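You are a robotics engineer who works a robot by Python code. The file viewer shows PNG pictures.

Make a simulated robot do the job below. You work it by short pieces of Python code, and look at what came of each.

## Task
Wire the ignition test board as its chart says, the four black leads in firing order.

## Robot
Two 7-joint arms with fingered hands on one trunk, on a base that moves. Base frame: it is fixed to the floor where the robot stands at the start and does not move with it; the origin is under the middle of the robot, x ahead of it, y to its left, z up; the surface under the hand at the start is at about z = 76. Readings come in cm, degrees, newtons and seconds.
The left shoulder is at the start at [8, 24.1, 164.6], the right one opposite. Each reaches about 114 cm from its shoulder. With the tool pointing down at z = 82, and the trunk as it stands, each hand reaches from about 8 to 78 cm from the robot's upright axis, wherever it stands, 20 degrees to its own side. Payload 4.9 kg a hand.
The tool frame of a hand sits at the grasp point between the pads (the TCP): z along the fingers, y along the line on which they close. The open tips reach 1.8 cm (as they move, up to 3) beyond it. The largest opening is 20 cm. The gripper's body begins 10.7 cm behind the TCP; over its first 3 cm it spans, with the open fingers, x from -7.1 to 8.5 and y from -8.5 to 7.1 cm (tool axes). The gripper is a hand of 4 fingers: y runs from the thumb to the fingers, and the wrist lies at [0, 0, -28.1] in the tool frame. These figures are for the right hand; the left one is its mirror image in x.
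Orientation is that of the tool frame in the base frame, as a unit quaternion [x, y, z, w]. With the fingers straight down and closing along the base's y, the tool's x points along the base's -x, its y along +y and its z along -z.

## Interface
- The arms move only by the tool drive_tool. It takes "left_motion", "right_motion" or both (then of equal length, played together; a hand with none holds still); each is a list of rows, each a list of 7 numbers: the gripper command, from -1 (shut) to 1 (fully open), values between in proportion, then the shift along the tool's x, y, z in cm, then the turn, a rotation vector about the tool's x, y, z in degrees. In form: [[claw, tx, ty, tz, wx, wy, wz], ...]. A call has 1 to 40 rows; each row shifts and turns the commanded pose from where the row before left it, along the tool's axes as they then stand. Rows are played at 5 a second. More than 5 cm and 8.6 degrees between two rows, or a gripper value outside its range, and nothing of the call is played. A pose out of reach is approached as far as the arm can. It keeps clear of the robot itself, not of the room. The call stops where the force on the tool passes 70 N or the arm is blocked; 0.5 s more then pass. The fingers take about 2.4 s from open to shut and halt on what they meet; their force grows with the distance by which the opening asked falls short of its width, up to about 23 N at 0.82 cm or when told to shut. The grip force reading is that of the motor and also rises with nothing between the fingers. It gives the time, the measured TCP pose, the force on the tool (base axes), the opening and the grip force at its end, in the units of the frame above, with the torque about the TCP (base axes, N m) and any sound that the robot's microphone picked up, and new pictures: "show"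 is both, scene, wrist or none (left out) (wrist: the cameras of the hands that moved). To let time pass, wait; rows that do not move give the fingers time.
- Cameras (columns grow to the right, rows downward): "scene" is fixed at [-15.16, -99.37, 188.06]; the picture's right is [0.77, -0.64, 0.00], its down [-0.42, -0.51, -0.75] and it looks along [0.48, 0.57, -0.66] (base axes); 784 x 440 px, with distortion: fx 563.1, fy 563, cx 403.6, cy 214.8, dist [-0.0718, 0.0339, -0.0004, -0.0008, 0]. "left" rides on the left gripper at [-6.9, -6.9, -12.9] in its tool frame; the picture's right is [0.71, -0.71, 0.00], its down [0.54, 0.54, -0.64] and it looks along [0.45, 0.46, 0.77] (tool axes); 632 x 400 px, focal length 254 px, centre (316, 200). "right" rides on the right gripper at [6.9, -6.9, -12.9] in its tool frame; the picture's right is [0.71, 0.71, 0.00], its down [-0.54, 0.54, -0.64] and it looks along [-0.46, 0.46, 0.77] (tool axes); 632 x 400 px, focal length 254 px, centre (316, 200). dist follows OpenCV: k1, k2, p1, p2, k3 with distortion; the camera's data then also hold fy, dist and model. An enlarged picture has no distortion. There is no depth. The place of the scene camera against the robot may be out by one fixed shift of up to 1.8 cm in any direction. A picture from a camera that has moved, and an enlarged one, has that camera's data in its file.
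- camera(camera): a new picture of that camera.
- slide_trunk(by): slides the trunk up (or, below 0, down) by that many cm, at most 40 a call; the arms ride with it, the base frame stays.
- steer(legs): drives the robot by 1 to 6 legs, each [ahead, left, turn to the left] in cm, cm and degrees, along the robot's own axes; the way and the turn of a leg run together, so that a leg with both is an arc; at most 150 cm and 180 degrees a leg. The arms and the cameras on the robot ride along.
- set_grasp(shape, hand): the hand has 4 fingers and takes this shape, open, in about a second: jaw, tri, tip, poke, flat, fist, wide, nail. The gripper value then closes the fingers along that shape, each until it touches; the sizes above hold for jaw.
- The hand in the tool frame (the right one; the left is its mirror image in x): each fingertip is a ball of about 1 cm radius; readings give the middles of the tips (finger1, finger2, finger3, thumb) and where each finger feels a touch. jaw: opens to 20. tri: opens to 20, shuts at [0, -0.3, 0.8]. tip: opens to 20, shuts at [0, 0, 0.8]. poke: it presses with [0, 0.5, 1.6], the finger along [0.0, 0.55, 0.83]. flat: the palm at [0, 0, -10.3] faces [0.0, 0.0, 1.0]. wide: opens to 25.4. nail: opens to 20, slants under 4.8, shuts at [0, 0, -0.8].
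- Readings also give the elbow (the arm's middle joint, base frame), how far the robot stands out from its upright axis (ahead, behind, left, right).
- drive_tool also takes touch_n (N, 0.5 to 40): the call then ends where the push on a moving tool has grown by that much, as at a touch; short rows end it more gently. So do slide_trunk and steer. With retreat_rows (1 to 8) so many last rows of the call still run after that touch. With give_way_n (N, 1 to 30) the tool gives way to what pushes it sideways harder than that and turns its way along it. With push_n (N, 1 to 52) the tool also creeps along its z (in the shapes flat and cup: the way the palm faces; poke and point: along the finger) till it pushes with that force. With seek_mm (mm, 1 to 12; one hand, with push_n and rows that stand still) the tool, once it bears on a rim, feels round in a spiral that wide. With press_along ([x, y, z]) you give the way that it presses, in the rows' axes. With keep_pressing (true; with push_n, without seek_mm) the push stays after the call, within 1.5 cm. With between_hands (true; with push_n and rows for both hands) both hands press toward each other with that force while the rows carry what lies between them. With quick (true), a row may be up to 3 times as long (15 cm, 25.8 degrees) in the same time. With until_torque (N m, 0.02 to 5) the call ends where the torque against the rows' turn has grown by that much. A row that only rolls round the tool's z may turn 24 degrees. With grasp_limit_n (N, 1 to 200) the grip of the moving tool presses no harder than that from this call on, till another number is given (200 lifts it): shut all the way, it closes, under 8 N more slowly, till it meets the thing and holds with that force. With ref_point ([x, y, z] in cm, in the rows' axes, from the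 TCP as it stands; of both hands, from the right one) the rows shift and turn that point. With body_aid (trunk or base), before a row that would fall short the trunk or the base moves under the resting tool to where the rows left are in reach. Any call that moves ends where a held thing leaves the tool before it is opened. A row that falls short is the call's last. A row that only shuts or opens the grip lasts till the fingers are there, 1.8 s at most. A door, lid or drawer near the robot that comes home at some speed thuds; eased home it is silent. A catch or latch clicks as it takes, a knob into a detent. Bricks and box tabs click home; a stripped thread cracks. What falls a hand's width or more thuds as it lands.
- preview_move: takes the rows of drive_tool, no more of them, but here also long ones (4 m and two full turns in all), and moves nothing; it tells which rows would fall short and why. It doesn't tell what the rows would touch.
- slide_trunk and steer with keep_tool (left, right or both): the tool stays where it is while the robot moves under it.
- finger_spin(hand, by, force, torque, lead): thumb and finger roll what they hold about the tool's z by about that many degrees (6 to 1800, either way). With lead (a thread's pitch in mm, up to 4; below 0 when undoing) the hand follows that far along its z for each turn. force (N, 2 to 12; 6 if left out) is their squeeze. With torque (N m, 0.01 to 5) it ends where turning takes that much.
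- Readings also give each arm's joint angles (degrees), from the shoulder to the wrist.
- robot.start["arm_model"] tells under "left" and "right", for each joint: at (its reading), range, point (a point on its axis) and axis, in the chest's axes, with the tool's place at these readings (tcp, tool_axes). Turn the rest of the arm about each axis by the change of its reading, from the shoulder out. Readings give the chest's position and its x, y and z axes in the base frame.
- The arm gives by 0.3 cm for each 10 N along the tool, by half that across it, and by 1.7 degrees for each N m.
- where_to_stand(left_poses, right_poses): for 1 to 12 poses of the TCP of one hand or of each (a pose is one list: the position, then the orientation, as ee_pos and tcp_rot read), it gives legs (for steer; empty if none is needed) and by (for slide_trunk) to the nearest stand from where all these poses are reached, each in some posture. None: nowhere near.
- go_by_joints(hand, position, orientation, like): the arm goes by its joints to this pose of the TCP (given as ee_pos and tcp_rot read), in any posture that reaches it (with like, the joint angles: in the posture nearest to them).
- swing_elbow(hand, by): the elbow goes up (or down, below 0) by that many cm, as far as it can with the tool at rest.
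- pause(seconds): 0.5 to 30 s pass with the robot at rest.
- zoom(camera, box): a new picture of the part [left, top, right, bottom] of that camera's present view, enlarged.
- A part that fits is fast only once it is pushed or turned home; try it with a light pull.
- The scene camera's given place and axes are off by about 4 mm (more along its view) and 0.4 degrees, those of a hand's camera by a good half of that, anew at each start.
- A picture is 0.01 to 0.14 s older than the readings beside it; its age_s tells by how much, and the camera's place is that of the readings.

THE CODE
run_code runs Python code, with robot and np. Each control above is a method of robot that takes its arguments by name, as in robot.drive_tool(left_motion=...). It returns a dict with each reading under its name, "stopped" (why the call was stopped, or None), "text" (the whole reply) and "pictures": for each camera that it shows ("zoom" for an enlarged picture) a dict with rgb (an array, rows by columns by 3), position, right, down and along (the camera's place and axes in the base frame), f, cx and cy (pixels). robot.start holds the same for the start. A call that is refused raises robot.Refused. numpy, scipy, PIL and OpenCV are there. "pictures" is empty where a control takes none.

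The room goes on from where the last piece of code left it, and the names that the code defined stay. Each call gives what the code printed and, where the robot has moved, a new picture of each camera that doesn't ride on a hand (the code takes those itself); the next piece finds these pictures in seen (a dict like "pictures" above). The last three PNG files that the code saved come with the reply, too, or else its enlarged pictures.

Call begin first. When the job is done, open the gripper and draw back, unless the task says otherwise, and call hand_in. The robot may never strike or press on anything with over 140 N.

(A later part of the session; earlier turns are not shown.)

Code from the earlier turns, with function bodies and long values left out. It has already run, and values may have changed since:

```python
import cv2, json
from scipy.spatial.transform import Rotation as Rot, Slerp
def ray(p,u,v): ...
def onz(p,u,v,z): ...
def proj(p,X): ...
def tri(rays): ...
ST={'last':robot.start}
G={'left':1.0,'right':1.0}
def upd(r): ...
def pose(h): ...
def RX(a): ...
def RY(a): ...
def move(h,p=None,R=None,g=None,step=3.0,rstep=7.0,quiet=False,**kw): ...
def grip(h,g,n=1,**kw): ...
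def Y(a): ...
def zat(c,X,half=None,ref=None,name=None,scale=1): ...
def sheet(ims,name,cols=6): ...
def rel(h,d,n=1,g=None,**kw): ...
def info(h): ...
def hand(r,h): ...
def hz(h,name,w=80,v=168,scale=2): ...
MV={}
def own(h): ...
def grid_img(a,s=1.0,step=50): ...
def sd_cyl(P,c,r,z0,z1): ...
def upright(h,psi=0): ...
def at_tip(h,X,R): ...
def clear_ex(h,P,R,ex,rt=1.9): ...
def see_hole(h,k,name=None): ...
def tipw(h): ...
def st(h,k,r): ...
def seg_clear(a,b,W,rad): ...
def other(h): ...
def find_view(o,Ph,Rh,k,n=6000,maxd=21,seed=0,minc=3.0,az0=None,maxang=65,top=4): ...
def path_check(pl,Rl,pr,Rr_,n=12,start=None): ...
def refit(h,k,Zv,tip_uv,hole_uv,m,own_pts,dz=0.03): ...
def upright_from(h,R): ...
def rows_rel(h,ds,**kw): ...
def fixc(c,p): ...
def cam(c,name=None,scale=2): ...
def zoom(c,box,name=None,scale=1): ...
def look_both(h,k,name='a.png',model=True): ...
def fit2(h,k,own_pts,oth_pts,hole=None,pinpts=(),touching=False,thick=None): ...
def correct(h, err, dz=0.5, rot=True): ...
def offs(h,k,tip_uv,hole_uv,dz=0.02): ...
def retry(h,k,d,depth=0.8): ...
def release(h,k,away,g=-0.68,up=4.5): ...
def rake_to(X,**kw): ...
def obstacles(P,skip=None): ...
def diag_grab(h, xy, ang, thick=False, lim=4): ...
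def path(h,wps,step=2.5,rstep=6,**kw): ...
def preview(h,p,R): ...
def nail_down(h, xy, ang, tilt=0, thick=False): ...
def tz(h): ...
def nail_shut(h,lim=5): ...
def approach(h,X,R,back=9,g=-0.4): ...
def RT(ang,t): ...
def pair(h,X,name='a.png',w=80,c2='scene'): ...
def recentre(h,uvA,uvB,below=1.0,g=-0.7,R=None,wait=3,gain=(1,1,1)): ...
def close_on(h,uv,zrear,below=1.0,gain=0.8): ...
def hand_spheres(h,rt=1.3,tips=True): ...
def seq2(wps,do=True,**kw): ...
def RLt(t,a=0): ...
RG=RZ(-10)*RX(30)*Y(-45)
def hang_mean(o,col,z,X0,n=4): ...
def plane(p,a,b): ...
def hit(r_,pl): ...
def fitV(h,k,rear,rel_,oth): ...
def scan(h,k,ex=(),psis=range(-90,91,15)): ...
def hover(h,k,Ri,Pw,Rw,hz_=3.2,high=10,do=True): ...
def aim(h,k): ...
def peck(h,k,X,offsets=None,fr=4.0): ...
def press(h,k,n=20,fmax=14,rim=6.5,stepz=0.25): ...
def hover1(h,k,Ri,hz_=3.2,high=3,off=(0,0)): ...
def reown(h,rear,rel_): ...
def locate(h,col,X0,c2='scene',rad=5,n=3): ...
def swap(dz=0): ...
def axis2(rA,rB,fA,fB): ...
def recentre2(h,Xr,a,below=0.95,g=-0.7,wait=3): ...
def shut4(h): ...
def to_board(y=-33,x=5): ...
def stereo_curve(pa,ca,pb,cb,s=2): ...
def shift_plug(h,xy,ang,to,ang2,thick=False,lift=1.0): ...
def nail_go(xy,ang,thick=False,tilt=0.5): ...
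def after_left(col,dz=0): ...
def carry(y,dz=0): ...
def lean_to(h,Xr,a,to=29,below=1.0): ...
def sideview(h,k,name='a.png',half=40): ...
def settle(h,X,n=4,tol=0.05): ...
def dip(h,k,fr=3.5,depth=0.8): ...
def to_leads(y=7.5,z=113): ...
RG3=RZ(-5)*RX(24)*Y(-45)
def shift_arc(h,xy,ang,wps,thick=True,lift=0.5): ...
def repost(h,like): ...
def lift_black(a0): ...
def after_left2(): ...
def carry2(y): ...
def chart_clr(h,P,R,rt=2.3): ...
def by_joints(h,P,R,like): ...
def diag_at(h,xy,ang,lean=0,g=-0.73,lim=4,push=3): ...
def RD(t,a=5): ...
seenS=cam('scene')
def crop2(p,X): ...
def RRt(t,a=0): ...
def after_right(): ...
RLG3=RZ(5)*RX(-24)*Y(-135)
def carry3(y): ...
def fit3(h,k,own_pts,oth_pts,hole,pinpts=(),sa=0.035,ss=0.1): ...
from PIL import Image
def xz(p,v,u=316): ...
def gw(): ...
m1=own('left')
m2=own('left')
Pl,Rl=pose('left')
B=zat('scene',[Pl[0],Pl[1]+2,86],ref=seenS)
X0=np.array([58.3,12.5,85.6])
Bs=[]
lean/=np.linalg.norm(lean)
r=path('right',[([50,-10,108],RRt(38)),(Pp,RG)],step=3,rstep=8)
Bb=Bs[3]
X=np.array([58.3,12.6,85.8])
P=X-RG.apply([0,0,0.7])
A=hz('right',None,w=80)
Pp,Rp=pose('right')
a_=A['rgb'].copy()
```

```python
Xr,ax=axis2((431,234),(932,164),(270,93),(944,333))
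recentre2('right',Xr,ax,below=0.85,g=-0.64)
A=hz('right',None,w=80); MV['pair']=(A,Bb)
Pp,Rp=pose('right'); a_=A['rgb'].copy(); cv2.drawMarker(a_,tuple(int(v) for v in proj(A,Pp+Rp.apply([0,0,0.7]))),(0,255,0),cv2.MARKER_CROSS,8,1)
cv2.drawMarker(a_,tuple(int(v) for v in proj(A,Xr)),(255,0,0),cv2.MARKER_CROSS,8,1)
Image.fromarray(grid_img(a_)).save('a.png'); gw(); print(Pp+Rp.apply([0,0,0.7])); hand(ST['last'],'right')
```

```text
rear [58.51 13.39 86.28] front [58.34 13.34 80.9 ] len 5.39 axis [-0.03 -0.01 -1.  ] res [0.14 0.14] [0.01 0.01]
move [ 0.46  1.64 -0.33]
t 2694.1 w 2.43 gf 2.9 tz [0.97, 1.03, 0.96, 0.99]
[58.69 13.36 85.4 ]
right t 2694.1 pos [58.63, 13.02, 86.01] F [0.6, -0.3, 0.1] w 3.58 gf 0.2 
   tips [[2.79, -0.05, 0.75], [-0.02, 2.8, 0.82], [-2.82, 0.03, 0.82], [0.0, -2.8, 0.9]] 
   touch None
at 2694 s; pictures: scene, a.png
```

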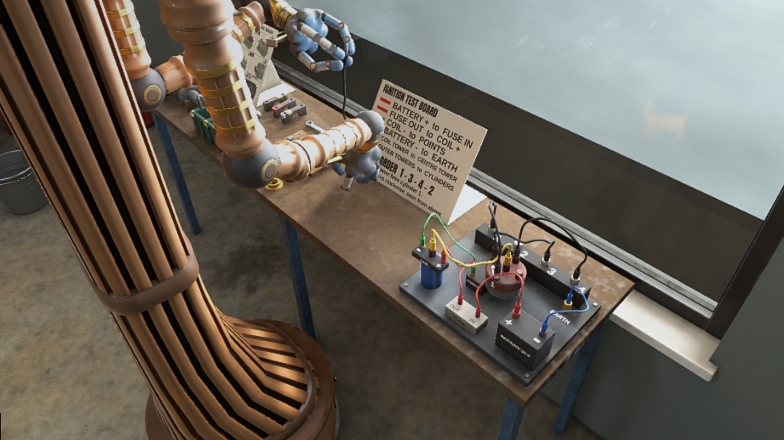

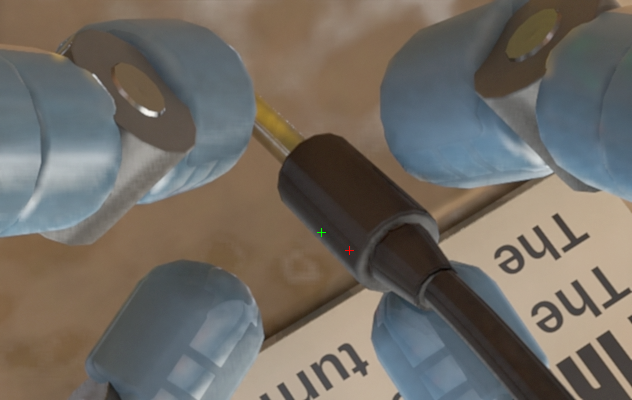

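```python
ok=close_on('right',(399,252),86.3,below=0.85); print(ok)
if ok:
    r=grip('right',-1,4,grasp_limit_n=20); hand(r,'right')
m=own('right'); gw(); Image.fromarray(grid_img(m['p']['rgb'])).save('a.png')
```

```text
move [0.27 0.71 0.05]
right t 2697.5 pos [58.82, 13.71, 86.03] F [-0.5, 0.5, 0.3] w 0.86 gf 8.5 
   tips [[1.46, 0.02, 0.81], [-0.01, 1.72, 0.89], [-1.5, 0.05, 0.84], [0.05, -1.23, 0.79]] 
   touch [[0.95, 0.21, 0.69], [0.04, 0.97, 0.61], [-0.65, 0.03, 1.06], [-0.13, -0.62, 1.02]]  
True
right t 2698.4 pos [58.82, 13.72, 86.03] F [0.5, -0.1, 1.1] w 0.86 gf 14.5 
   tips [[1.46, 0.02, 0.81], [0.08, 1.72, 0.71], [-1.47, 0.05, 0.71], [-0.04, -1.27, 0.77]] 
   touch [[0.81, 0.11, 0.75], [-0.02, 1.0, 0.72], [-0.73, 0.03, 0.88], [-0.09, -0.56, 0.91]]  
t 2698.4 w 2.43 gf 2.9 tz [0.92, 0.99, 1.02, 0.89]
at 2698 s; pictures: scene, a.png
```

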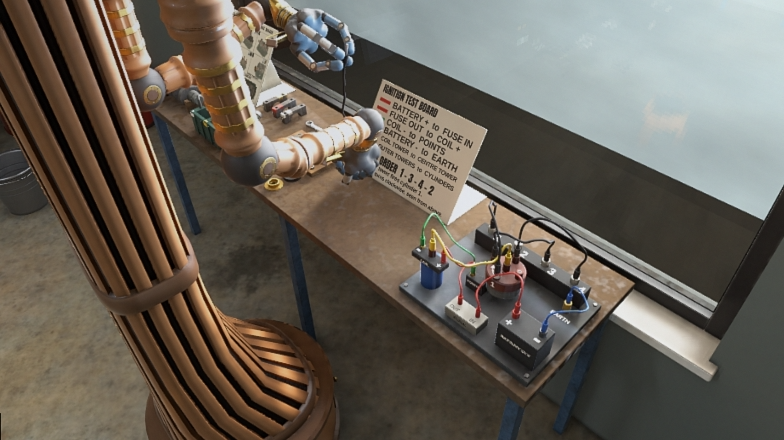

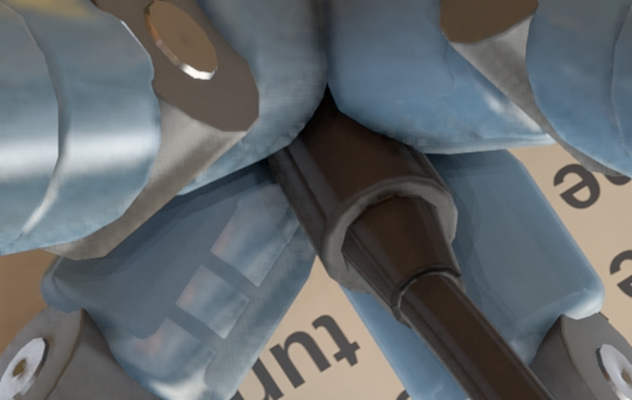

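```python
r=grip('right',-1,4,grasp_limit_n=20); hand(r,'right')
after_right()
```

```text
right t 2699.3 pos [58.82, 13.72, 86.03] F [-0.1, -0.1, 0.4] w 0.86 gf 14.7 
   tips [[1.46, 0.02, 0.81], [0.08, 1.72, 0.71], [-1.47, 0.05, 0.71], [-0.04, -1.27, 0.77]] 
   touch [[0.78, 0.11, 0.68], [0.04, 0.92, 0.7], [-0.65, -0.04, 0.88], [-0.11, -0.59, 0.88]]  
{'gap': 11.1, 'left': (27.5, 'chart'), 'right': (8.8, 'table'), 'maxd': np.float64(37.1)}
left t 2701.8 touch [[-1.51, 0.52, 0.94], [-0.44, 1.48, 1.0], [1.22, -0.27, 1.02], [0.21, -1.39, 0.94]] w 2.33 gf 3.4
right t 2701.8 touch [[0.82, 0.09, 0.6], [0.05, 1.01, 0.66], [-0.8, -0.04, 0.89], [-0.07, -0.57, 0.89]] w 0.85 gf 19.7
{'gap': 15.9, 'left': (26.3, 'chart'), 'right': (17.5, 'chart'), 'maxd': np.float64(27.0)}
left t 2703.9 touch [[-1.48, 0.55, 1.02], [-0.45, 1.43, 0.97], [1.18, -0.37, 1.02], [0.27, -1.28, 1.0]] w 2.33 gf 2.9
right t 2703.9 touch [[0.8, 0.1, 0.59], [0.01, 0.99, 0.71], [-0.71, -0.02, 0.88], [-0.15, -0.51, 0.95]] w 0.85 gf 19.9
{'gap': 13.4, 'left': (24.2, 'chart'), 'right': (23.7, 'chart'), 'maxd': np.float64(21.8)}
t 2705.8 L [59.0, 21.91, 118.07] R [60.06, 3.85, 120.21] err 0.11 0.26 cm 0.6 0.4 deg stopped in row 5 (left hand): the held thing left the tool; the commanded pose is now the measured one
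left t 2705.8 touch None w 2.31 gf 3.5
right t 2705.8 touch [[0.79, 0.1, 0.64], [-0.04, 0.99, 0.68], [-0.66, -0.02, 0.9], [-0.09, -0.48, 0.99]] w 0.85 gf 19.9
right t 2745.3 touch [[0.77, -0.11, 0.7], [0.07, 1.18, 0.92], [-0.42, 0.2, 0.85], [0.22, -0.34, 0.83]] w 0.81 gf 14.5
left [55.99, 24.11, 107.92] [-81.4, -30.3, 65.2, 115.3, 52.0, -82.3, -9.1] elbow [15.21, 53.62, 128.59]
right [60.76, 0.96, 126.8] [28.1, 12.7, -26.2, 112.5, 64.6, -115.5, -8.5] elbow [26.76, -20.87, 125.37]
at 2745 s; pictures: scene, a.png
```

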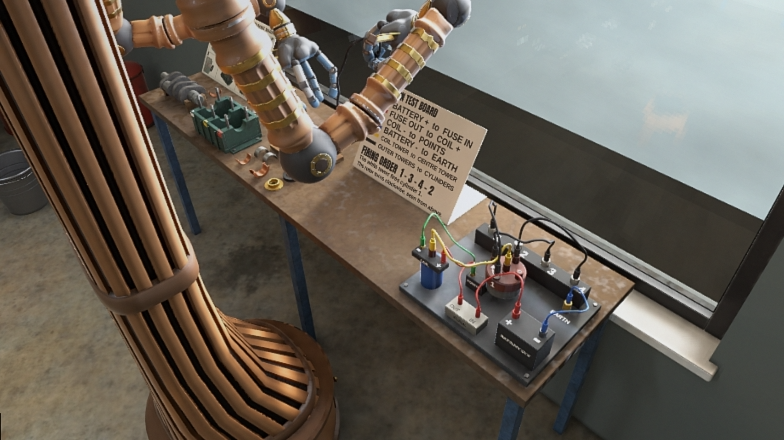

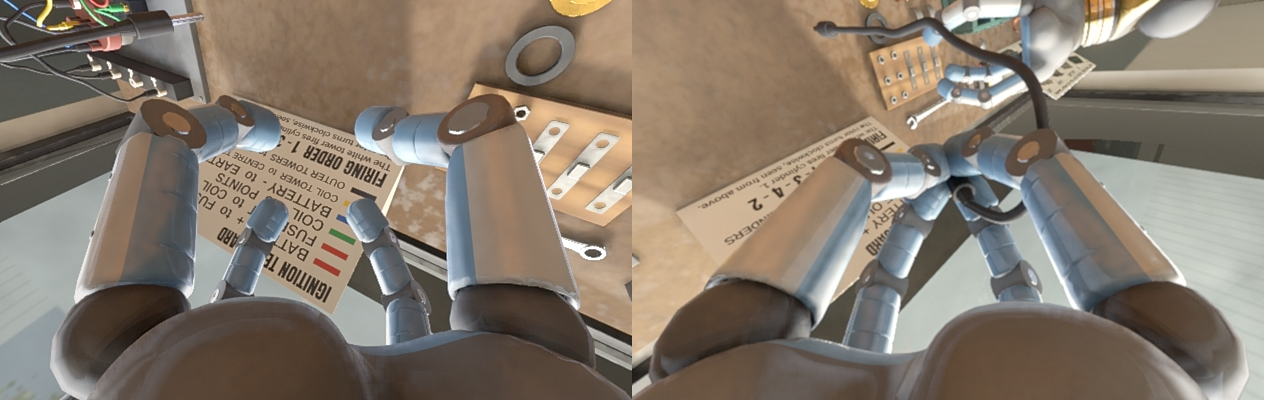

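```python
X,e=tri([ray(MV['pl'],150,26),ray(MV['pr'],193,30)]); print(X,e)
A=zat('left',X); B=zat('right',X); MV['pair']=(A,B); m=own('right'); hand(ST['last'],'right')
sheet([grid_img(A['rgb']),grid_img(B['rgb']),grid_img(m['p']['rgb']),zat('scene',[56,8,115],half=90,ref=seenS)['rgb'][20:420,76:708]],'a.png',2)
```

```text
[ 51.36   7.31 105.63] [0.11686293914698982, 0.11686293914698584]
right t 2745.3 pos [60.76, 0.96, 126.8] F [-0.8, -0.9, 0.4] w 0.81 gf 14.5 
   tips [[1.3, -0.55, 0.71], [0.0, 1.88, 0.92], [-1.24, -0.06, 0.62], [-0.01, -1.05, 0.67]] 
   touch [[0.77, -0.11, 0.7], [0.07, 1.18, 0.92], [-0.42, 0.2, 0.85], [0.22, -0.34, 0.83]]
at 2745 s; pictures: a.png
```

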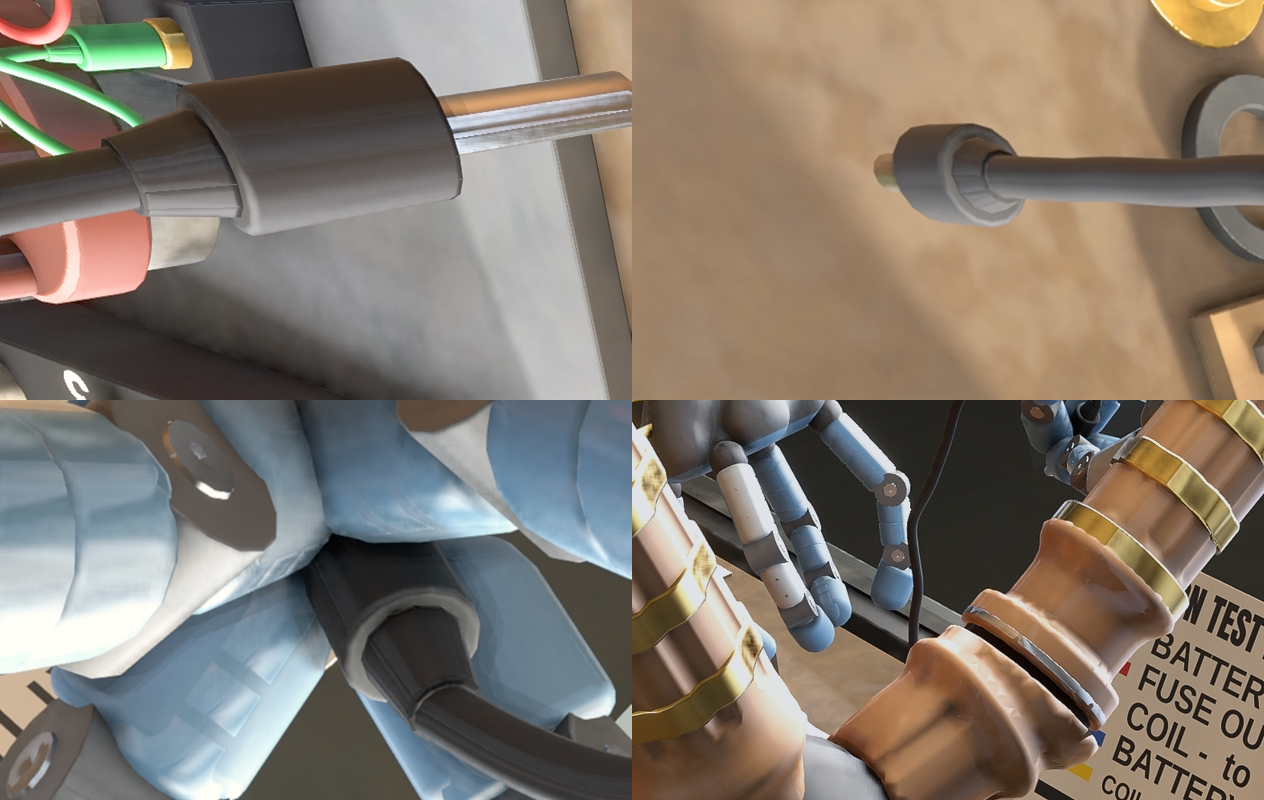

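```python
Xr,ax=axis2((222,158),(985,177),(435,127),(925,173))
for a_,b_ in [((60,38),(240,30)),((5,52),(285,27))]:
    pass
ca=[(120,31),(80,38),(40,46),(5,53)]
cb=[(205,30),(240,31),(270,33),(290,25),(310,30),(340,45),(370,58),(395,75),(407,105),(408,130)]
C=stereo_curve(MV['pl'],ca,MV['pr'],cb,s=1)
G['left']=-0.3
move('left',[52,27,110],RLG3,quiet=True)
repost('left',[0,0,-10,110,25,-105,-30]); tz('right')
```

```text
rear [ 51.37   7.37 106.87] front [ 51.12   7.7  104.22] len 2.69 axis [-0.09  0.12 -0.99] res [0.02 0.02] [0.08 0.08]
[ 51.51   7.57 108.02] 0.01
[ 51.73   7.28 110.4 ] 0.02
[ 51.95   7.07 112.46] 0.02
[ 52.12   6.82 114.02] 0.0
None
left [51.76, 26.92, 110.13] [8.0, -9.0, 1.6, 122.2, 26.4, -112.7, -38.7] elbow [11.64, 32.11, 123.2]
right t 2752.1 touch [[0.79, -0.15, 0.75], [-0.06, 1.23, 0.89], [-0.46, 0.2, 0.82], [0.21, -0.34, 0.79]] w 0.81 gf 14.2
at 2752 s; pictures: scene
```

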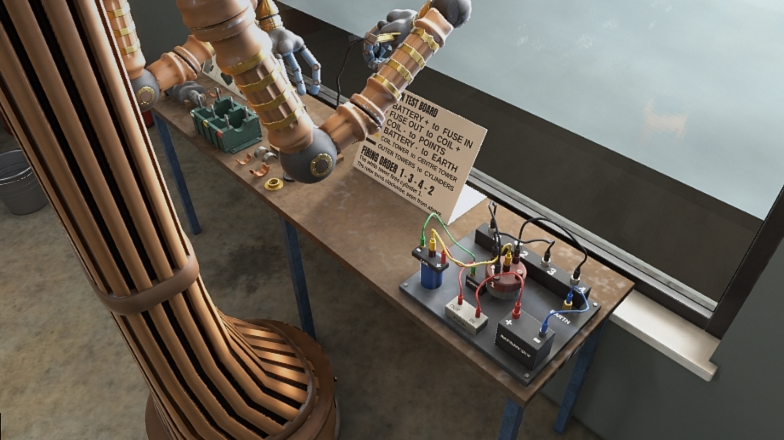

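```python
X=Xr+ax*0.9
lean=RLG3.apply([0,0,-1]); lean[2]=0; lean/=np.linalg.norm(lean)
print(path_check(X-RLG3.apply([0,0,0.7])+lean*0.8,RLG3,None,None))
approach('left',X,RLG3,g=-0.3); grip('left',-0.3,5); info('left')
pair('left',X,c2='right')
```

```text
{'gap': 9.3, 'left': (28.1, 'chart'), 'right': (30.5, 'chart'), 'maxd': np.float64(31.2)}
left [51.41, 8.49, 106.55] [-2.6, -8.8, -14.2, 116.9, 20.3, -98.6, -18.7] elbow [11.37, 31.34, 123.83]
right t 2756.7 touch [[0.77, -0.07, 0.71], [0.06, 1.16, 0.94], [-0.56, 0.19, 0.71], [0.24, -0.36, 0.82]] w 0.81 gf 13.8
at 2757 s; pictures: scene, a.png
```

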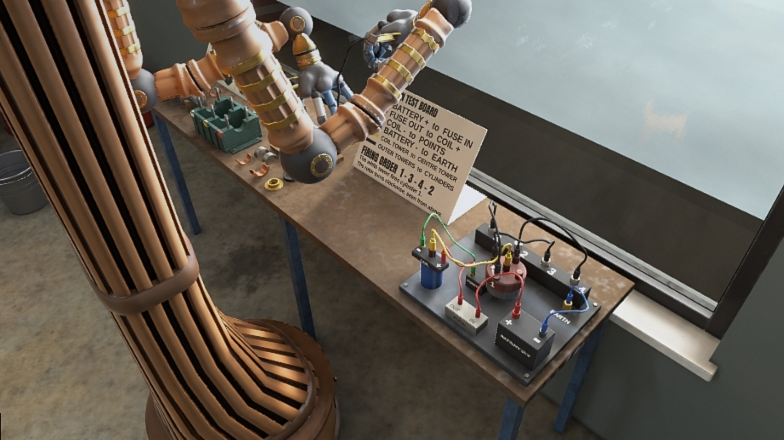

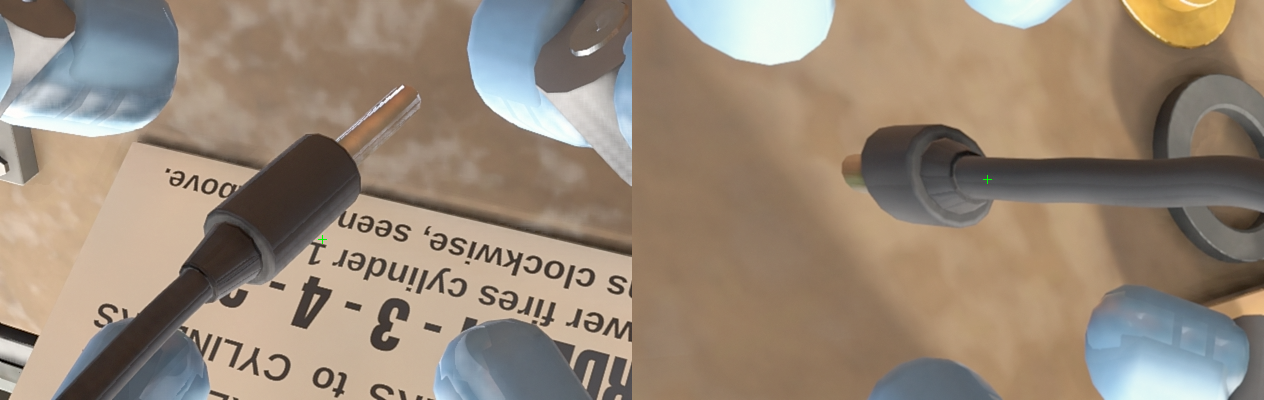

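```python
Xr,ax=axis2((240,248),(952,178),(410,95),(851,171))
recentre2('left',Xr,ax,below=0.9,g=-0.62)
pair('left',X,c2='right'); hand(ST['last'],'left')
```

```text
rear [ 51.42   7.09 106.78] front [ 50.86   8.03 101.36] len 5.53 axis [-0.1   0.17 -0.98] res [0.03 0.03] [0.06 0.06]
move [-0.11 -0.96 -0.01]
right t 2758.9 touch [[0.81, -0.08, 0.71], [0.03, 1.12, 0.94], [-0.54, 0.2, 0.81], [0.16, -0.43, 0.79]] w 0.81 gf 14.0
left t 2758.9 pos [51.25, 7.44, 106.55] F [-0.7, 0.8, 0.2] w 3.7 gf 0.0 
   tips [[-2.78, 0.09, 0.8], [-0.01, 2.83, 0.84], [2.74, 0.01, 0.8], [0.01, -2.75, 0.76]] 
   touch None
at 2759 s; pictures: scene, a.png
```

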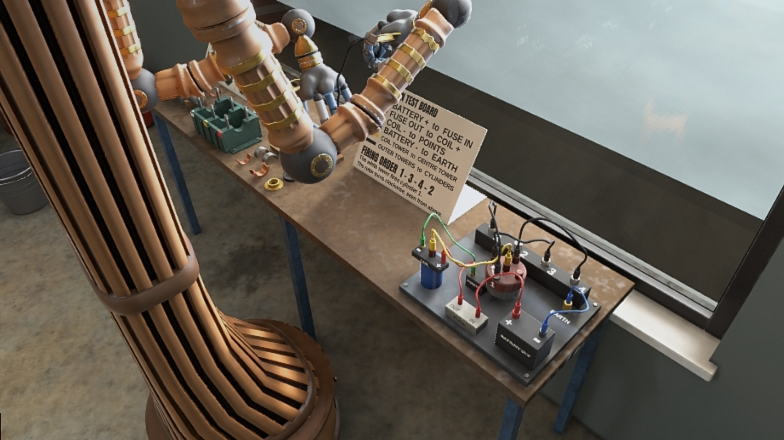

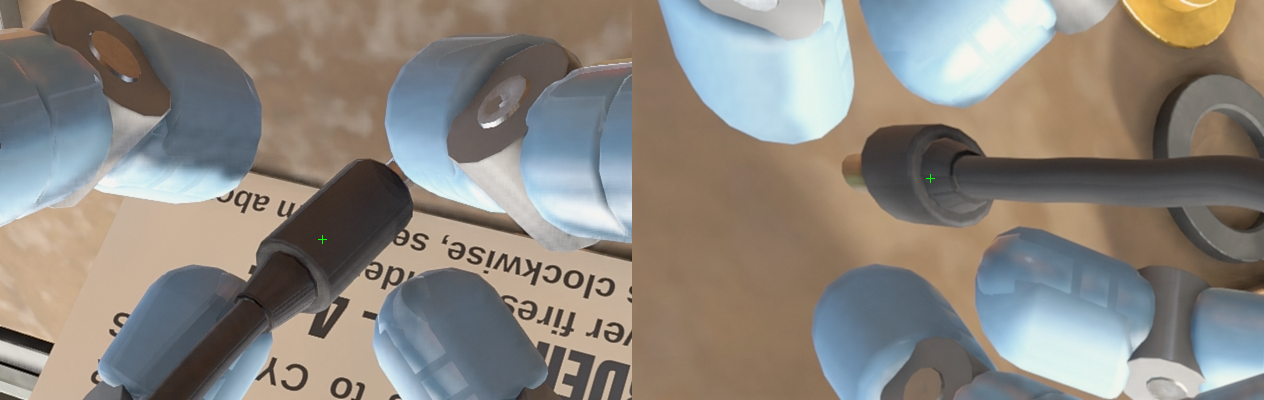

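```python
P,R=pose('left'); c=P+R.apply([0,0,0.7]); tzv=R.apply([0,0,1])
k_=np.cross(tzv,ax); ang=np.degrees(np.arcsin(np.linalg.norm(k_))); print(ang)
R2=Rot.from_rotvec(k_/np.linalg.norm(k_)*np.radians(6))*R; P2=c-R2.apply([0,0,0.7])
print(path_check(P2,R2,None,None))
move('left',P2,R2,step=0.5,rstep=1.5,quiet=True); grip('left',-0.62,5)
pair('left',X,c2='right'); hand(ST['last'],'left')
```

```text
34.45554013054872
{'gap': 7.4, 'left': (28.1, 'chart'), 'right': (30.6, 'chart'), 'maxd': np.float64(23.4)}
right t 2761.4 touch [[0.78, -0.03, 0.69], [0.0, 1.18, 0.82], [-0.51, 0.19, 0.71], [0.18, -0.46, 0.77]] w 0.81 gf 14.3
left t 2761.4 pos [51.35, 7.42, 106.69] F [0.6, -0.6, -0.8] w 3.71 gf 0.0 
   tips [[-2.78, 0.09, 0.8], [-0.01, 2.83, 0.84], [2.84, -0.04, 0.79], [0.01, -2.75, 0.76]] 
   touch None
at 2761 s; pictures: scene, a.png
```

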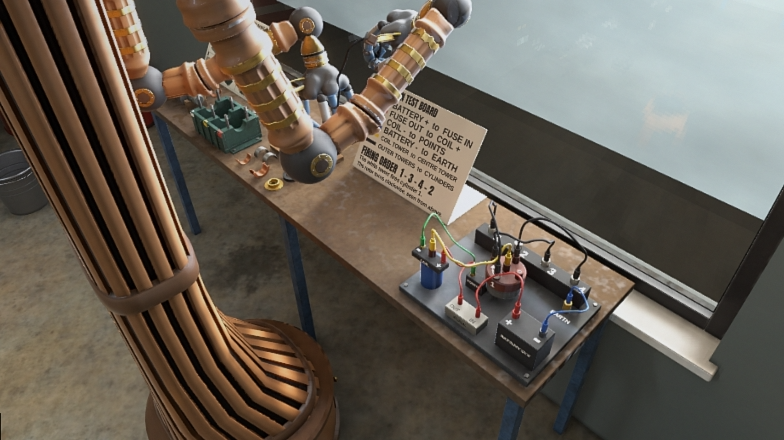

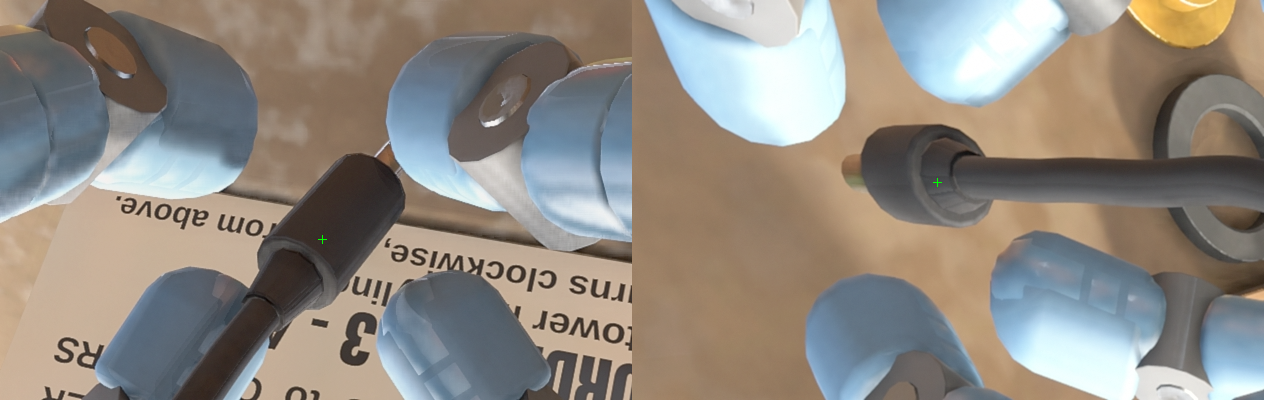

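```python
P,R=pose('left'); c=Xr+ax*0.92
R2=Rot.from_rotvec(k_/np.linalg.norm(k_)*np.radians(4))*R; P2=c-R2.apply([0,0,0.7])
move('left',P2,R2,step=0.5,rstep=1.5,quiet=True); grip('left',-0.62,5)
pair('left',X,c2='right'); hand(ST['last'],'left')
```

```text
right t 2763.6 touch [[0.82, -0.09, 0.7], [-0.02, 1.23, 0.93], [-0.51, 0.22, 0.73], [0.17, -0.36, 0.82]] w 0.81 gf 14.0
left t 2763.6 pos [51.29, 7.55, 106.57] F [0.2, -0.4, 1.0] w 3.71 gf 0.1 
   tips [[-2.78, 0.09, 0.8], [-0.01, 2.83, 0.84], [2.84, -0.04, 0.79], [0.01, -2.75, 0.76]] 
   touch None
at 2764 s; pictures: scene, a.png
```

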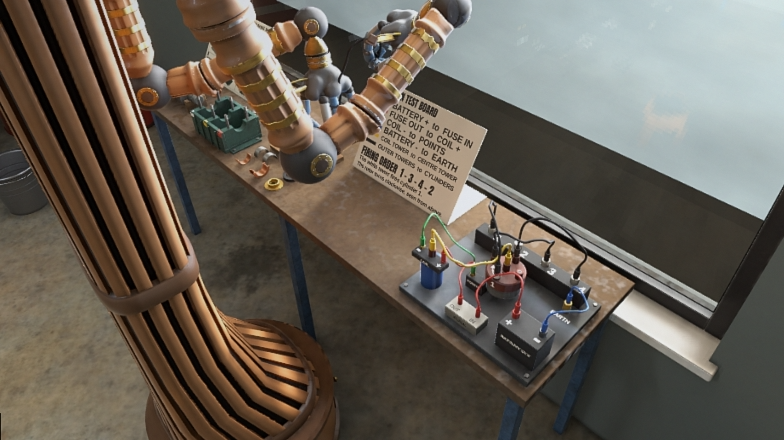

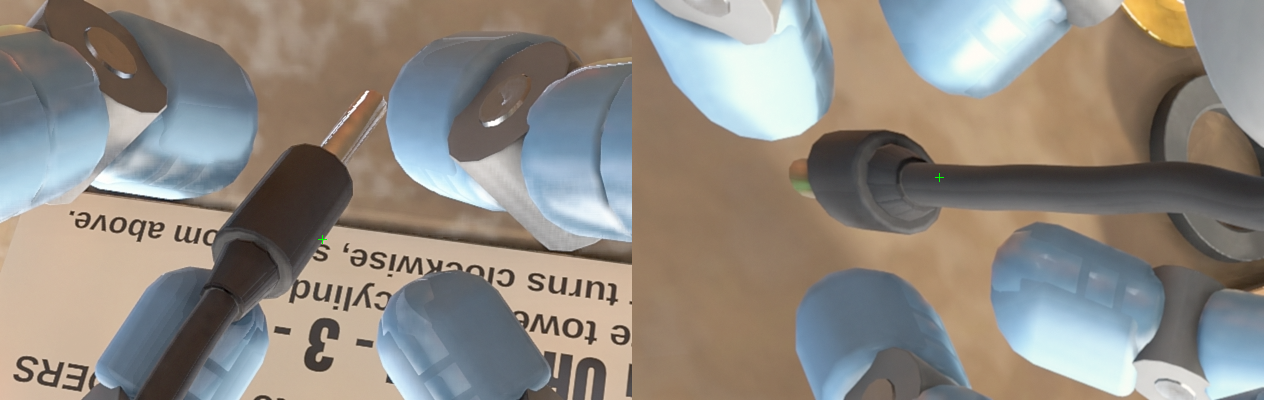

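```python
P,R=pose('left'); c=Xr+ax*0.92
R2=Rot.from_rotvec(k_/np.linalg.norm(k_)*np.radians(-4.3))*R; P2=c-R2.apply([0,0,0.7])
move('left',P2,R2,step=0.3,rstep=0.7,quiet=True); upd(robot.pause(seconds=3))
pair('left',X,c2='right'); hand(ST['last'],'left')
```

```text
right t 2768.3 touch [[0.76, -0.15, 0.64], [0.0, 1.18, 0.89], [-0.55, 0.18, 0.81], [0.19, -0.4, 0.83]] w 0.81 gf 13.7
left t 2768.3 pos [51.39, 7.3, 106.38] F [0.0, 0.4, -0.9] w 3.71 gf 0.1 
   tips [[-2.78, 0.09, 0.8], [-0.01, 2.83, 0.84], [2.84, -0.04, 0.79], [0.01, -2.75, 0.76]] 
   touch None
at 2768 s; pictures: scene, a.png
```

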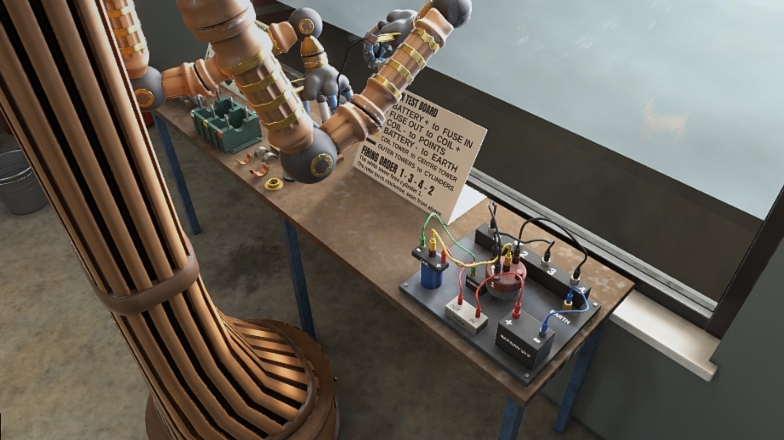

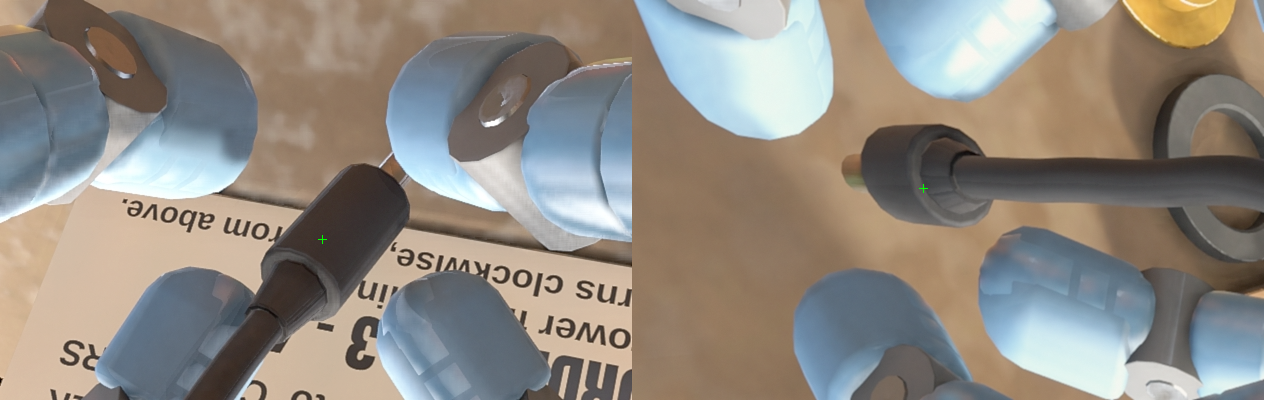

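```python
rel('left',[-0.08,0.08,0.17],1); grip('left',-0.62,2)
ok=shut4('left'); print(ok)
m=own('left'); m2=own('right')
sheet([grid_img(m['p']['rgb']),grid_img(m2['p']['rgb'])],'a.png',2); tz('right')
```

```text
left t 2771.1 pos [51.27, 7.37, 106.65] F [0.8, -0.1, -0.4] w 0.95 gf 12.0 
   tips [[-1.3, 0.02, 0.76], [0.02, 1.36, 0.78], [1.66, 0.02, 0.8], [0.03, -1.42, 0.74]] 
   touch [[-0.65, 0.03, 0.58], [0.15, 0.7, 0.69], [1.01, -0.07, 0.9], [0.11, -0.83, 1.01]]  
left t 2772.0 pos [51.26, 7.37, 106.65] F [0.0, -0.5, 0.0] w 1.01 gf 19.6 
   tips [[-1.25, -0.01, 0.74], [0.02, 1.36, 0.78], [1.57, -0.02, 0.77], [-0.02, -1.46, 0.85]] 
   touch [[-0.58, 0.07, 0.68], [0.07, 0.75, 0.7], [1.0, 0.0, 0.91], [0.11, -0.79, 0.89]]  
True
right t 2772.0 touch [[0.78, -0.1, 0.7], [0.02, 1.17, 0.93], [-0.52, 0.25, 0.82], [0.18, -0.37, 0.9]] w 0.81 gf 14.1
at 2772 s; pictures: scene, a.png
```

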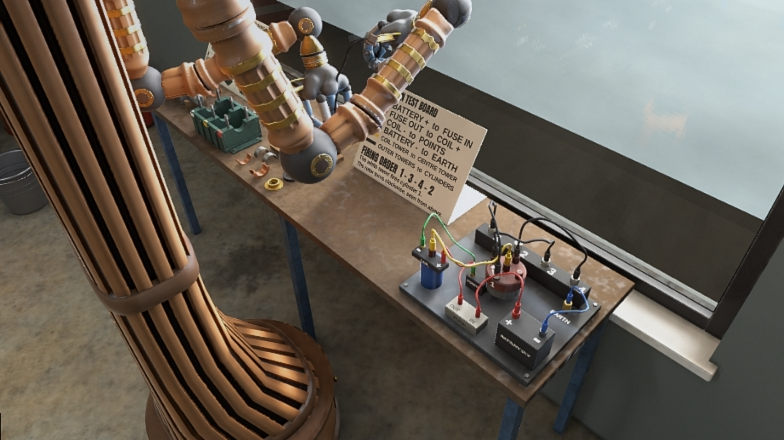

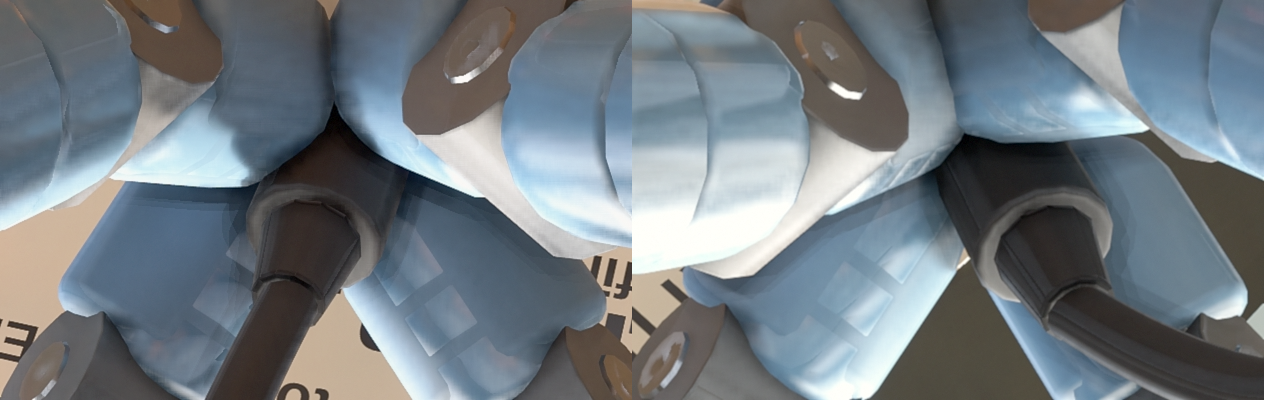

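```python
RLc=RX(-42)*Y(-135); RRc=RX(42)*Y(-45)
seq2([([53,13,110],RX(-34)*Y(-135),[56,-4,121],RRt(48)),([51,16,114],RLc,[51,-2,114],RRc)])
grip('right',-1,5); hand(ST['last'],'right'); hand(ST['last'],'left'); info('left'); info('right')
m=own('left'); m2=own('right'); a=cam('left'); b=cam('right')
sheet([grid_img(m['p']['rgb']),grid_img(m2['p']['rgb']),a['rgb'],b['rgb']],'a.png',2)
```

```text
{'gap': 7.7, 'left': (27.0, 'chart'), 'right': (29.9, 'plug_coil-'), 'maxd': np.float64(22.4)}
{'gap': 13.1, 'left': (27.4, 'chart'), 'right': (25.8, 'plug_coil-'), 'maxd': np.float64(19.8)}
right t 2778.9 pos [51.13, -1.8, 114.02] F [0.4, 0.5, 0.8] w 0.84 gf 14.5 
   tips [[1.2, -0.48, 0.61], [0.0, 1.93, 1.01], [-1.13, 0.0, 0.54], [0.01, -0.85, 0.6]] 
   touch [[0.71, -0.13, 0.58], [0.11, 1.19, 0.94], [-0.52, 0.13, 0.74], [0.26, -0.27, 0.72]]  
left t 2778.9 pos [51.13, 15.98, 114.04] F [-0.4, -0.9, -1.0] w 1.01 gf 20.0 
   tips [[-1.25, -0.01, 0.74], [0.02, 1.36, 0.78], [1.57, -0.02, 0.77], [-0.02, -1.46, 0.85]] 
   touch [[-0.64, 0.03, 0.52], [0.07, 0.75, 0.74], [1.03, 0.06, 0.9], [0.16, -0.81, 0.95]]  
left [51.13, 15.98, 114.04] [7.4, -9.5, -2.7, 121.5, 44.2, -109.0, -33.2] elbow [10.86, 31.65, 123.37]
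right [51.13, -1.8, 114.02] [105.3, 26.9, -118.5, 120.8, 62.6, -87.0, -17.9] elbow [12.33, -35.06, 127.33]
at 2779 s; pictures: scene, a.png
```

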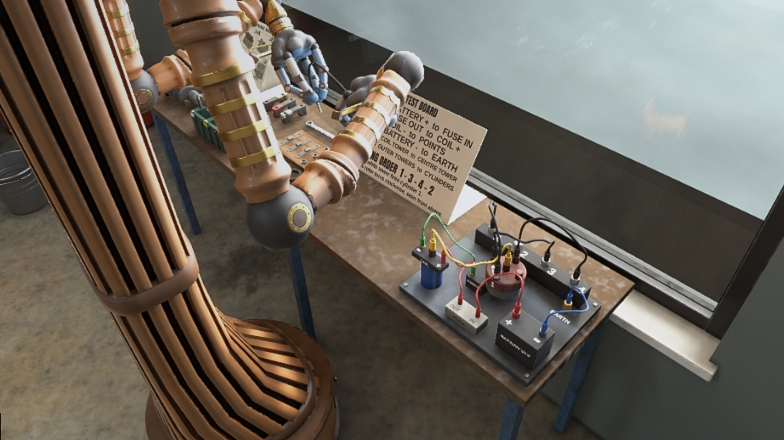

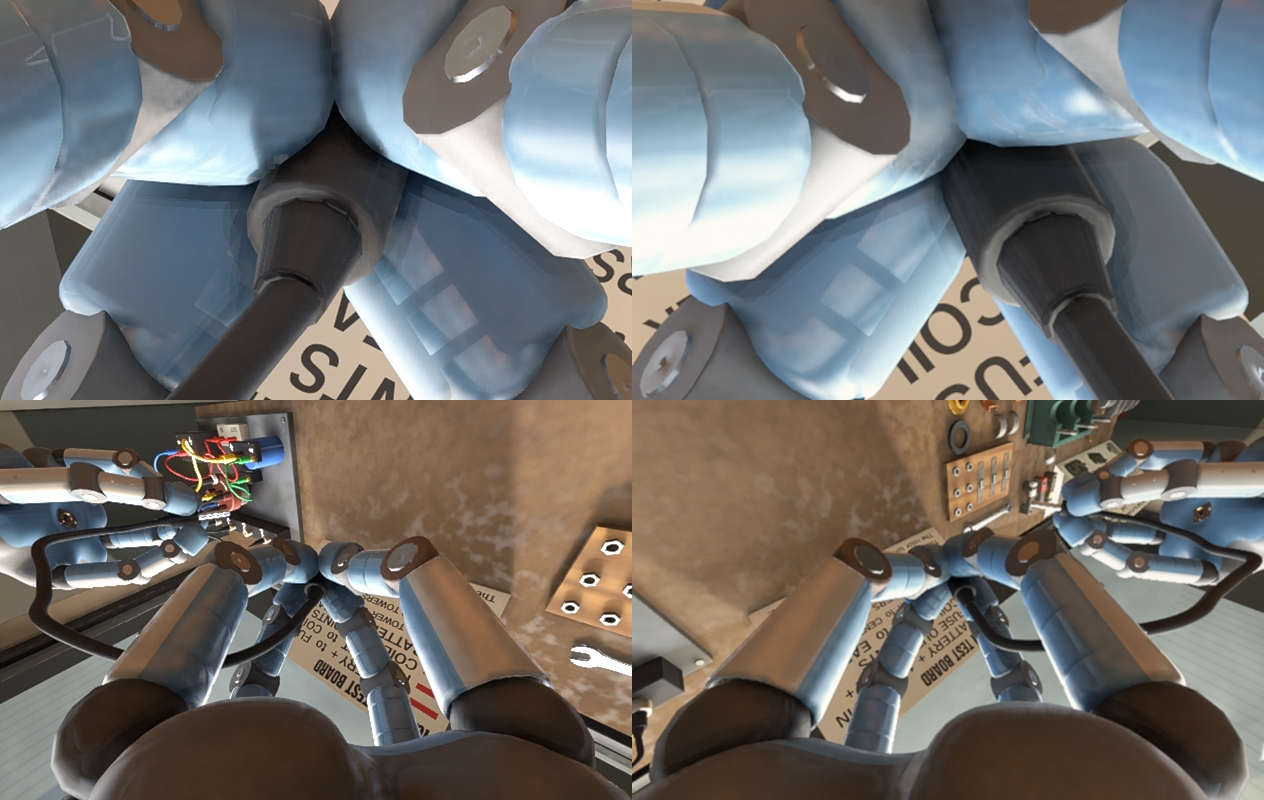

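```python
seq2([([55,17,121],RLt(48),[53,0,110],RRt(34)),([60.5,16,127],RY(10)*RLt(50),[55,5,106.5],RG3)])
hand(ST['last'],'left'); hand(ST['last'],'right')
r=grip('right',-0.3,6,grasp_limit_n=200); upd(robot.pause(seconds=6)); info('left'); info('right'); hand(ST['last'],'left')
MV['pl']=cam('left'); MV['pr']=cam('right')
sheet([grid_img(MV['pl']['rgb']),grid_img(MV['pr']['rgb'])],'a.png',2)
```

```text
{'gap': 13.0, 'left': (29.8, 'chart'), 'right': (25.2, 'plug_coil-'), 'maxd': np.float64(20.3)}
{'gap': 10.9, 'left': (29.4, 'chart'), 'right': (25.5, 'plug_coil-'), 'maxd': np.float64(23.9)}
left t 2783.9 pos [60.57, 16.07, 126.83] F [-0.2, 0.6, -0.7] w 1.05 gf 20.0 
   tips [[-1.25, -0.02, 0.66], [0.07, 1.31, 0.85], [1.57, -0.02, 0.77], [-0.02, -1.46, 0.85]] 
   touch [[-0.6, 0.0, 0.54], [0.09, 0.71, 0.72], [1.08, 0.08, 0.88], [0.06, -0.88, 0.91]]  
right t 2783.9 pos [55.25, 5.03, 106.42] F [0.1, 0.2, -0.5] w 0.83 gf 14.0 
   tips [[1.17, -0.47, 0.55], [0.06, 1.86, 0.99], [-1.13, 0.0, 0.54], [0.01, -0.85, 0.6]] 
   touch [[0.72, -0.09, 0.69], [-0.02, 1.3, 0.87], [-0.52, 0.22, 0.75], [0.18, -0.43, 0.76]]  
left [60.54, 16.03, 126.84] [46.7, 15.6, -46.6, 112.7, 69.8, -111.3, -6.7] elbow [26.87, 40.8, 125.62]
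right [55.06, 4.9, 106.49] [79.1, 22.6, -111.0, 113.1, 38.8, -86.8, 0.0] elbow [20.72, -31.07, 126.44]
left t 2793.1 pos [60.54, 16.03, 126.84] F [0.3, 0.7, 0.9] w 1.05 gf 20.5 
   tips [[-1.25, -0.02, 0.66], [0.07, 1.31, 0.85], [1.57, -0.02, 0.77], [-0.02, -1.46, 0.85]] 
   touch [[-0.63, 0.0, 0.61], [0.07, 0.62, 0.7], [1.05, -0.01, 0.74], [0.09, -0.71, 0.92]]
at 2793 s; pictures: scene, a.png
```

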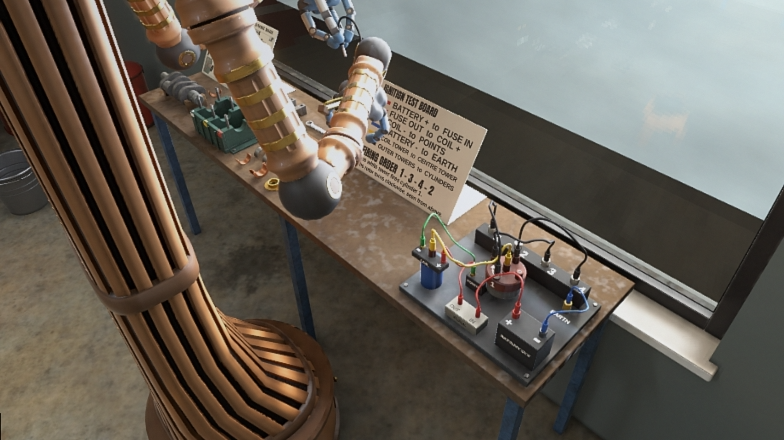

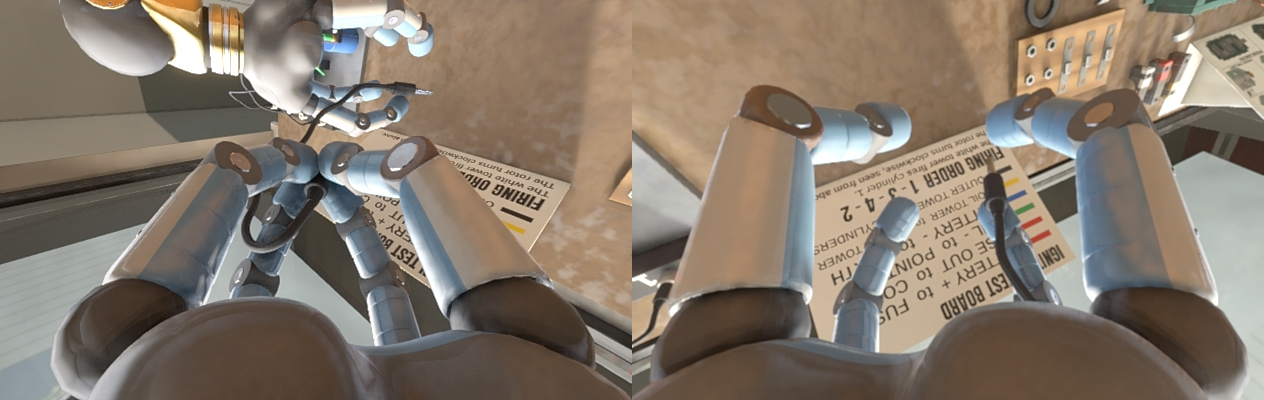

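```python
X,e=tri([ray(MV['pl'],405,88),ray(MV['pr'],362,186)]); print(X,e)
A=zat('right',X,half=80); B=zat('left',X); MV['pair']=(A,B)
sheet([grid_img(A['rgb']),grid_img(B['rgb'])],'a.png',2)
```

```text
[ 56.65   8.09 106.58] [0.09293356409485913, 0.09293356409486095]
at 2793 s; pictures: a.png
```

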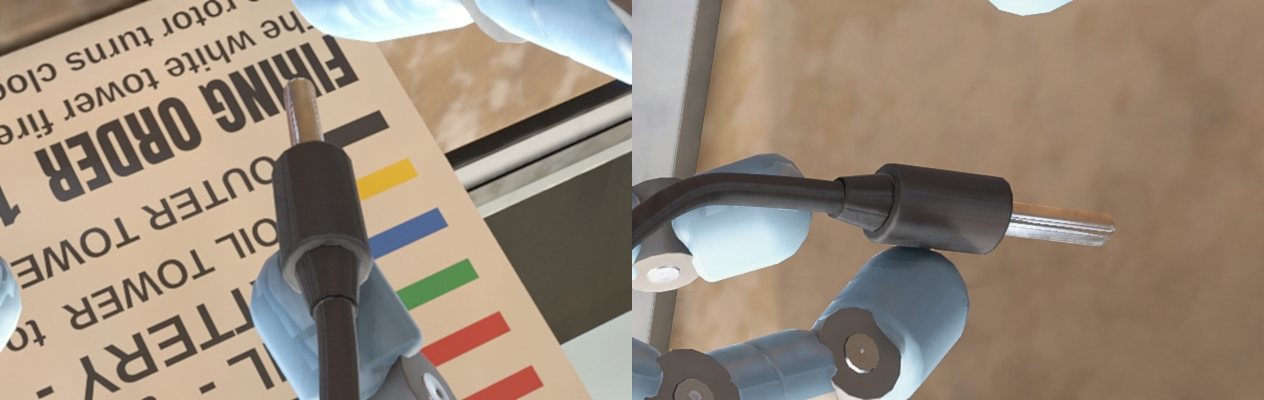

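```python
Xr,ax=axis2((326,264),(879,203),(299,85),(1110,230))
P,R=pose('right'); print('angle',np.degrees(np.arccos(R.apply([0,0,1])@ax)))
print(path_check(None,None,Xr+ax*0.9-R.apply([0,0,0.7]),R))
recentre2('right',Xr,ax,below=0.9,g=-0.3); upd(robot.pause(seconds=5))
X=Xr+ax
pair('right',X,c2='left'); hand(ST['last'],'right')
```

```text
rear [ 56.82   7.44 107.99] front [ 56.89   9.9  103.04] len 5.52 axis [ 0.01  0.45 -0.9 ] res [0.04 0.04] [0.02 0.02]
angle 2.8285502605268733
{'gap': 7.6, 'left': (29.2, 'chart'), 'right': (24.8, 'chart'), 'maxd': np.float64(23.6)}
move [1.75 2.66 1.33]
left t 2800.1 touch [[-0.54, 0.02, 0.58], [0.16, 0.71, 0.7], [0.99, -0.07, 0.83], [0.14, -0.76, 0.94]] w 1.05 gf 19.3
right t 2800.1 pos [56.88, 7.39, 107.79] F [-0.5, 0.3, -0.2] w 7.04 gf 0.0 
   tips [[4.37, -0.04, 0.78], [-0.01, 4.46, 0.79], [-4.49, 0.02, 0.83], [-0.06, -4.36, 0.86]] 
   touch None
at 2800 s; pictures: scene, a.png
```

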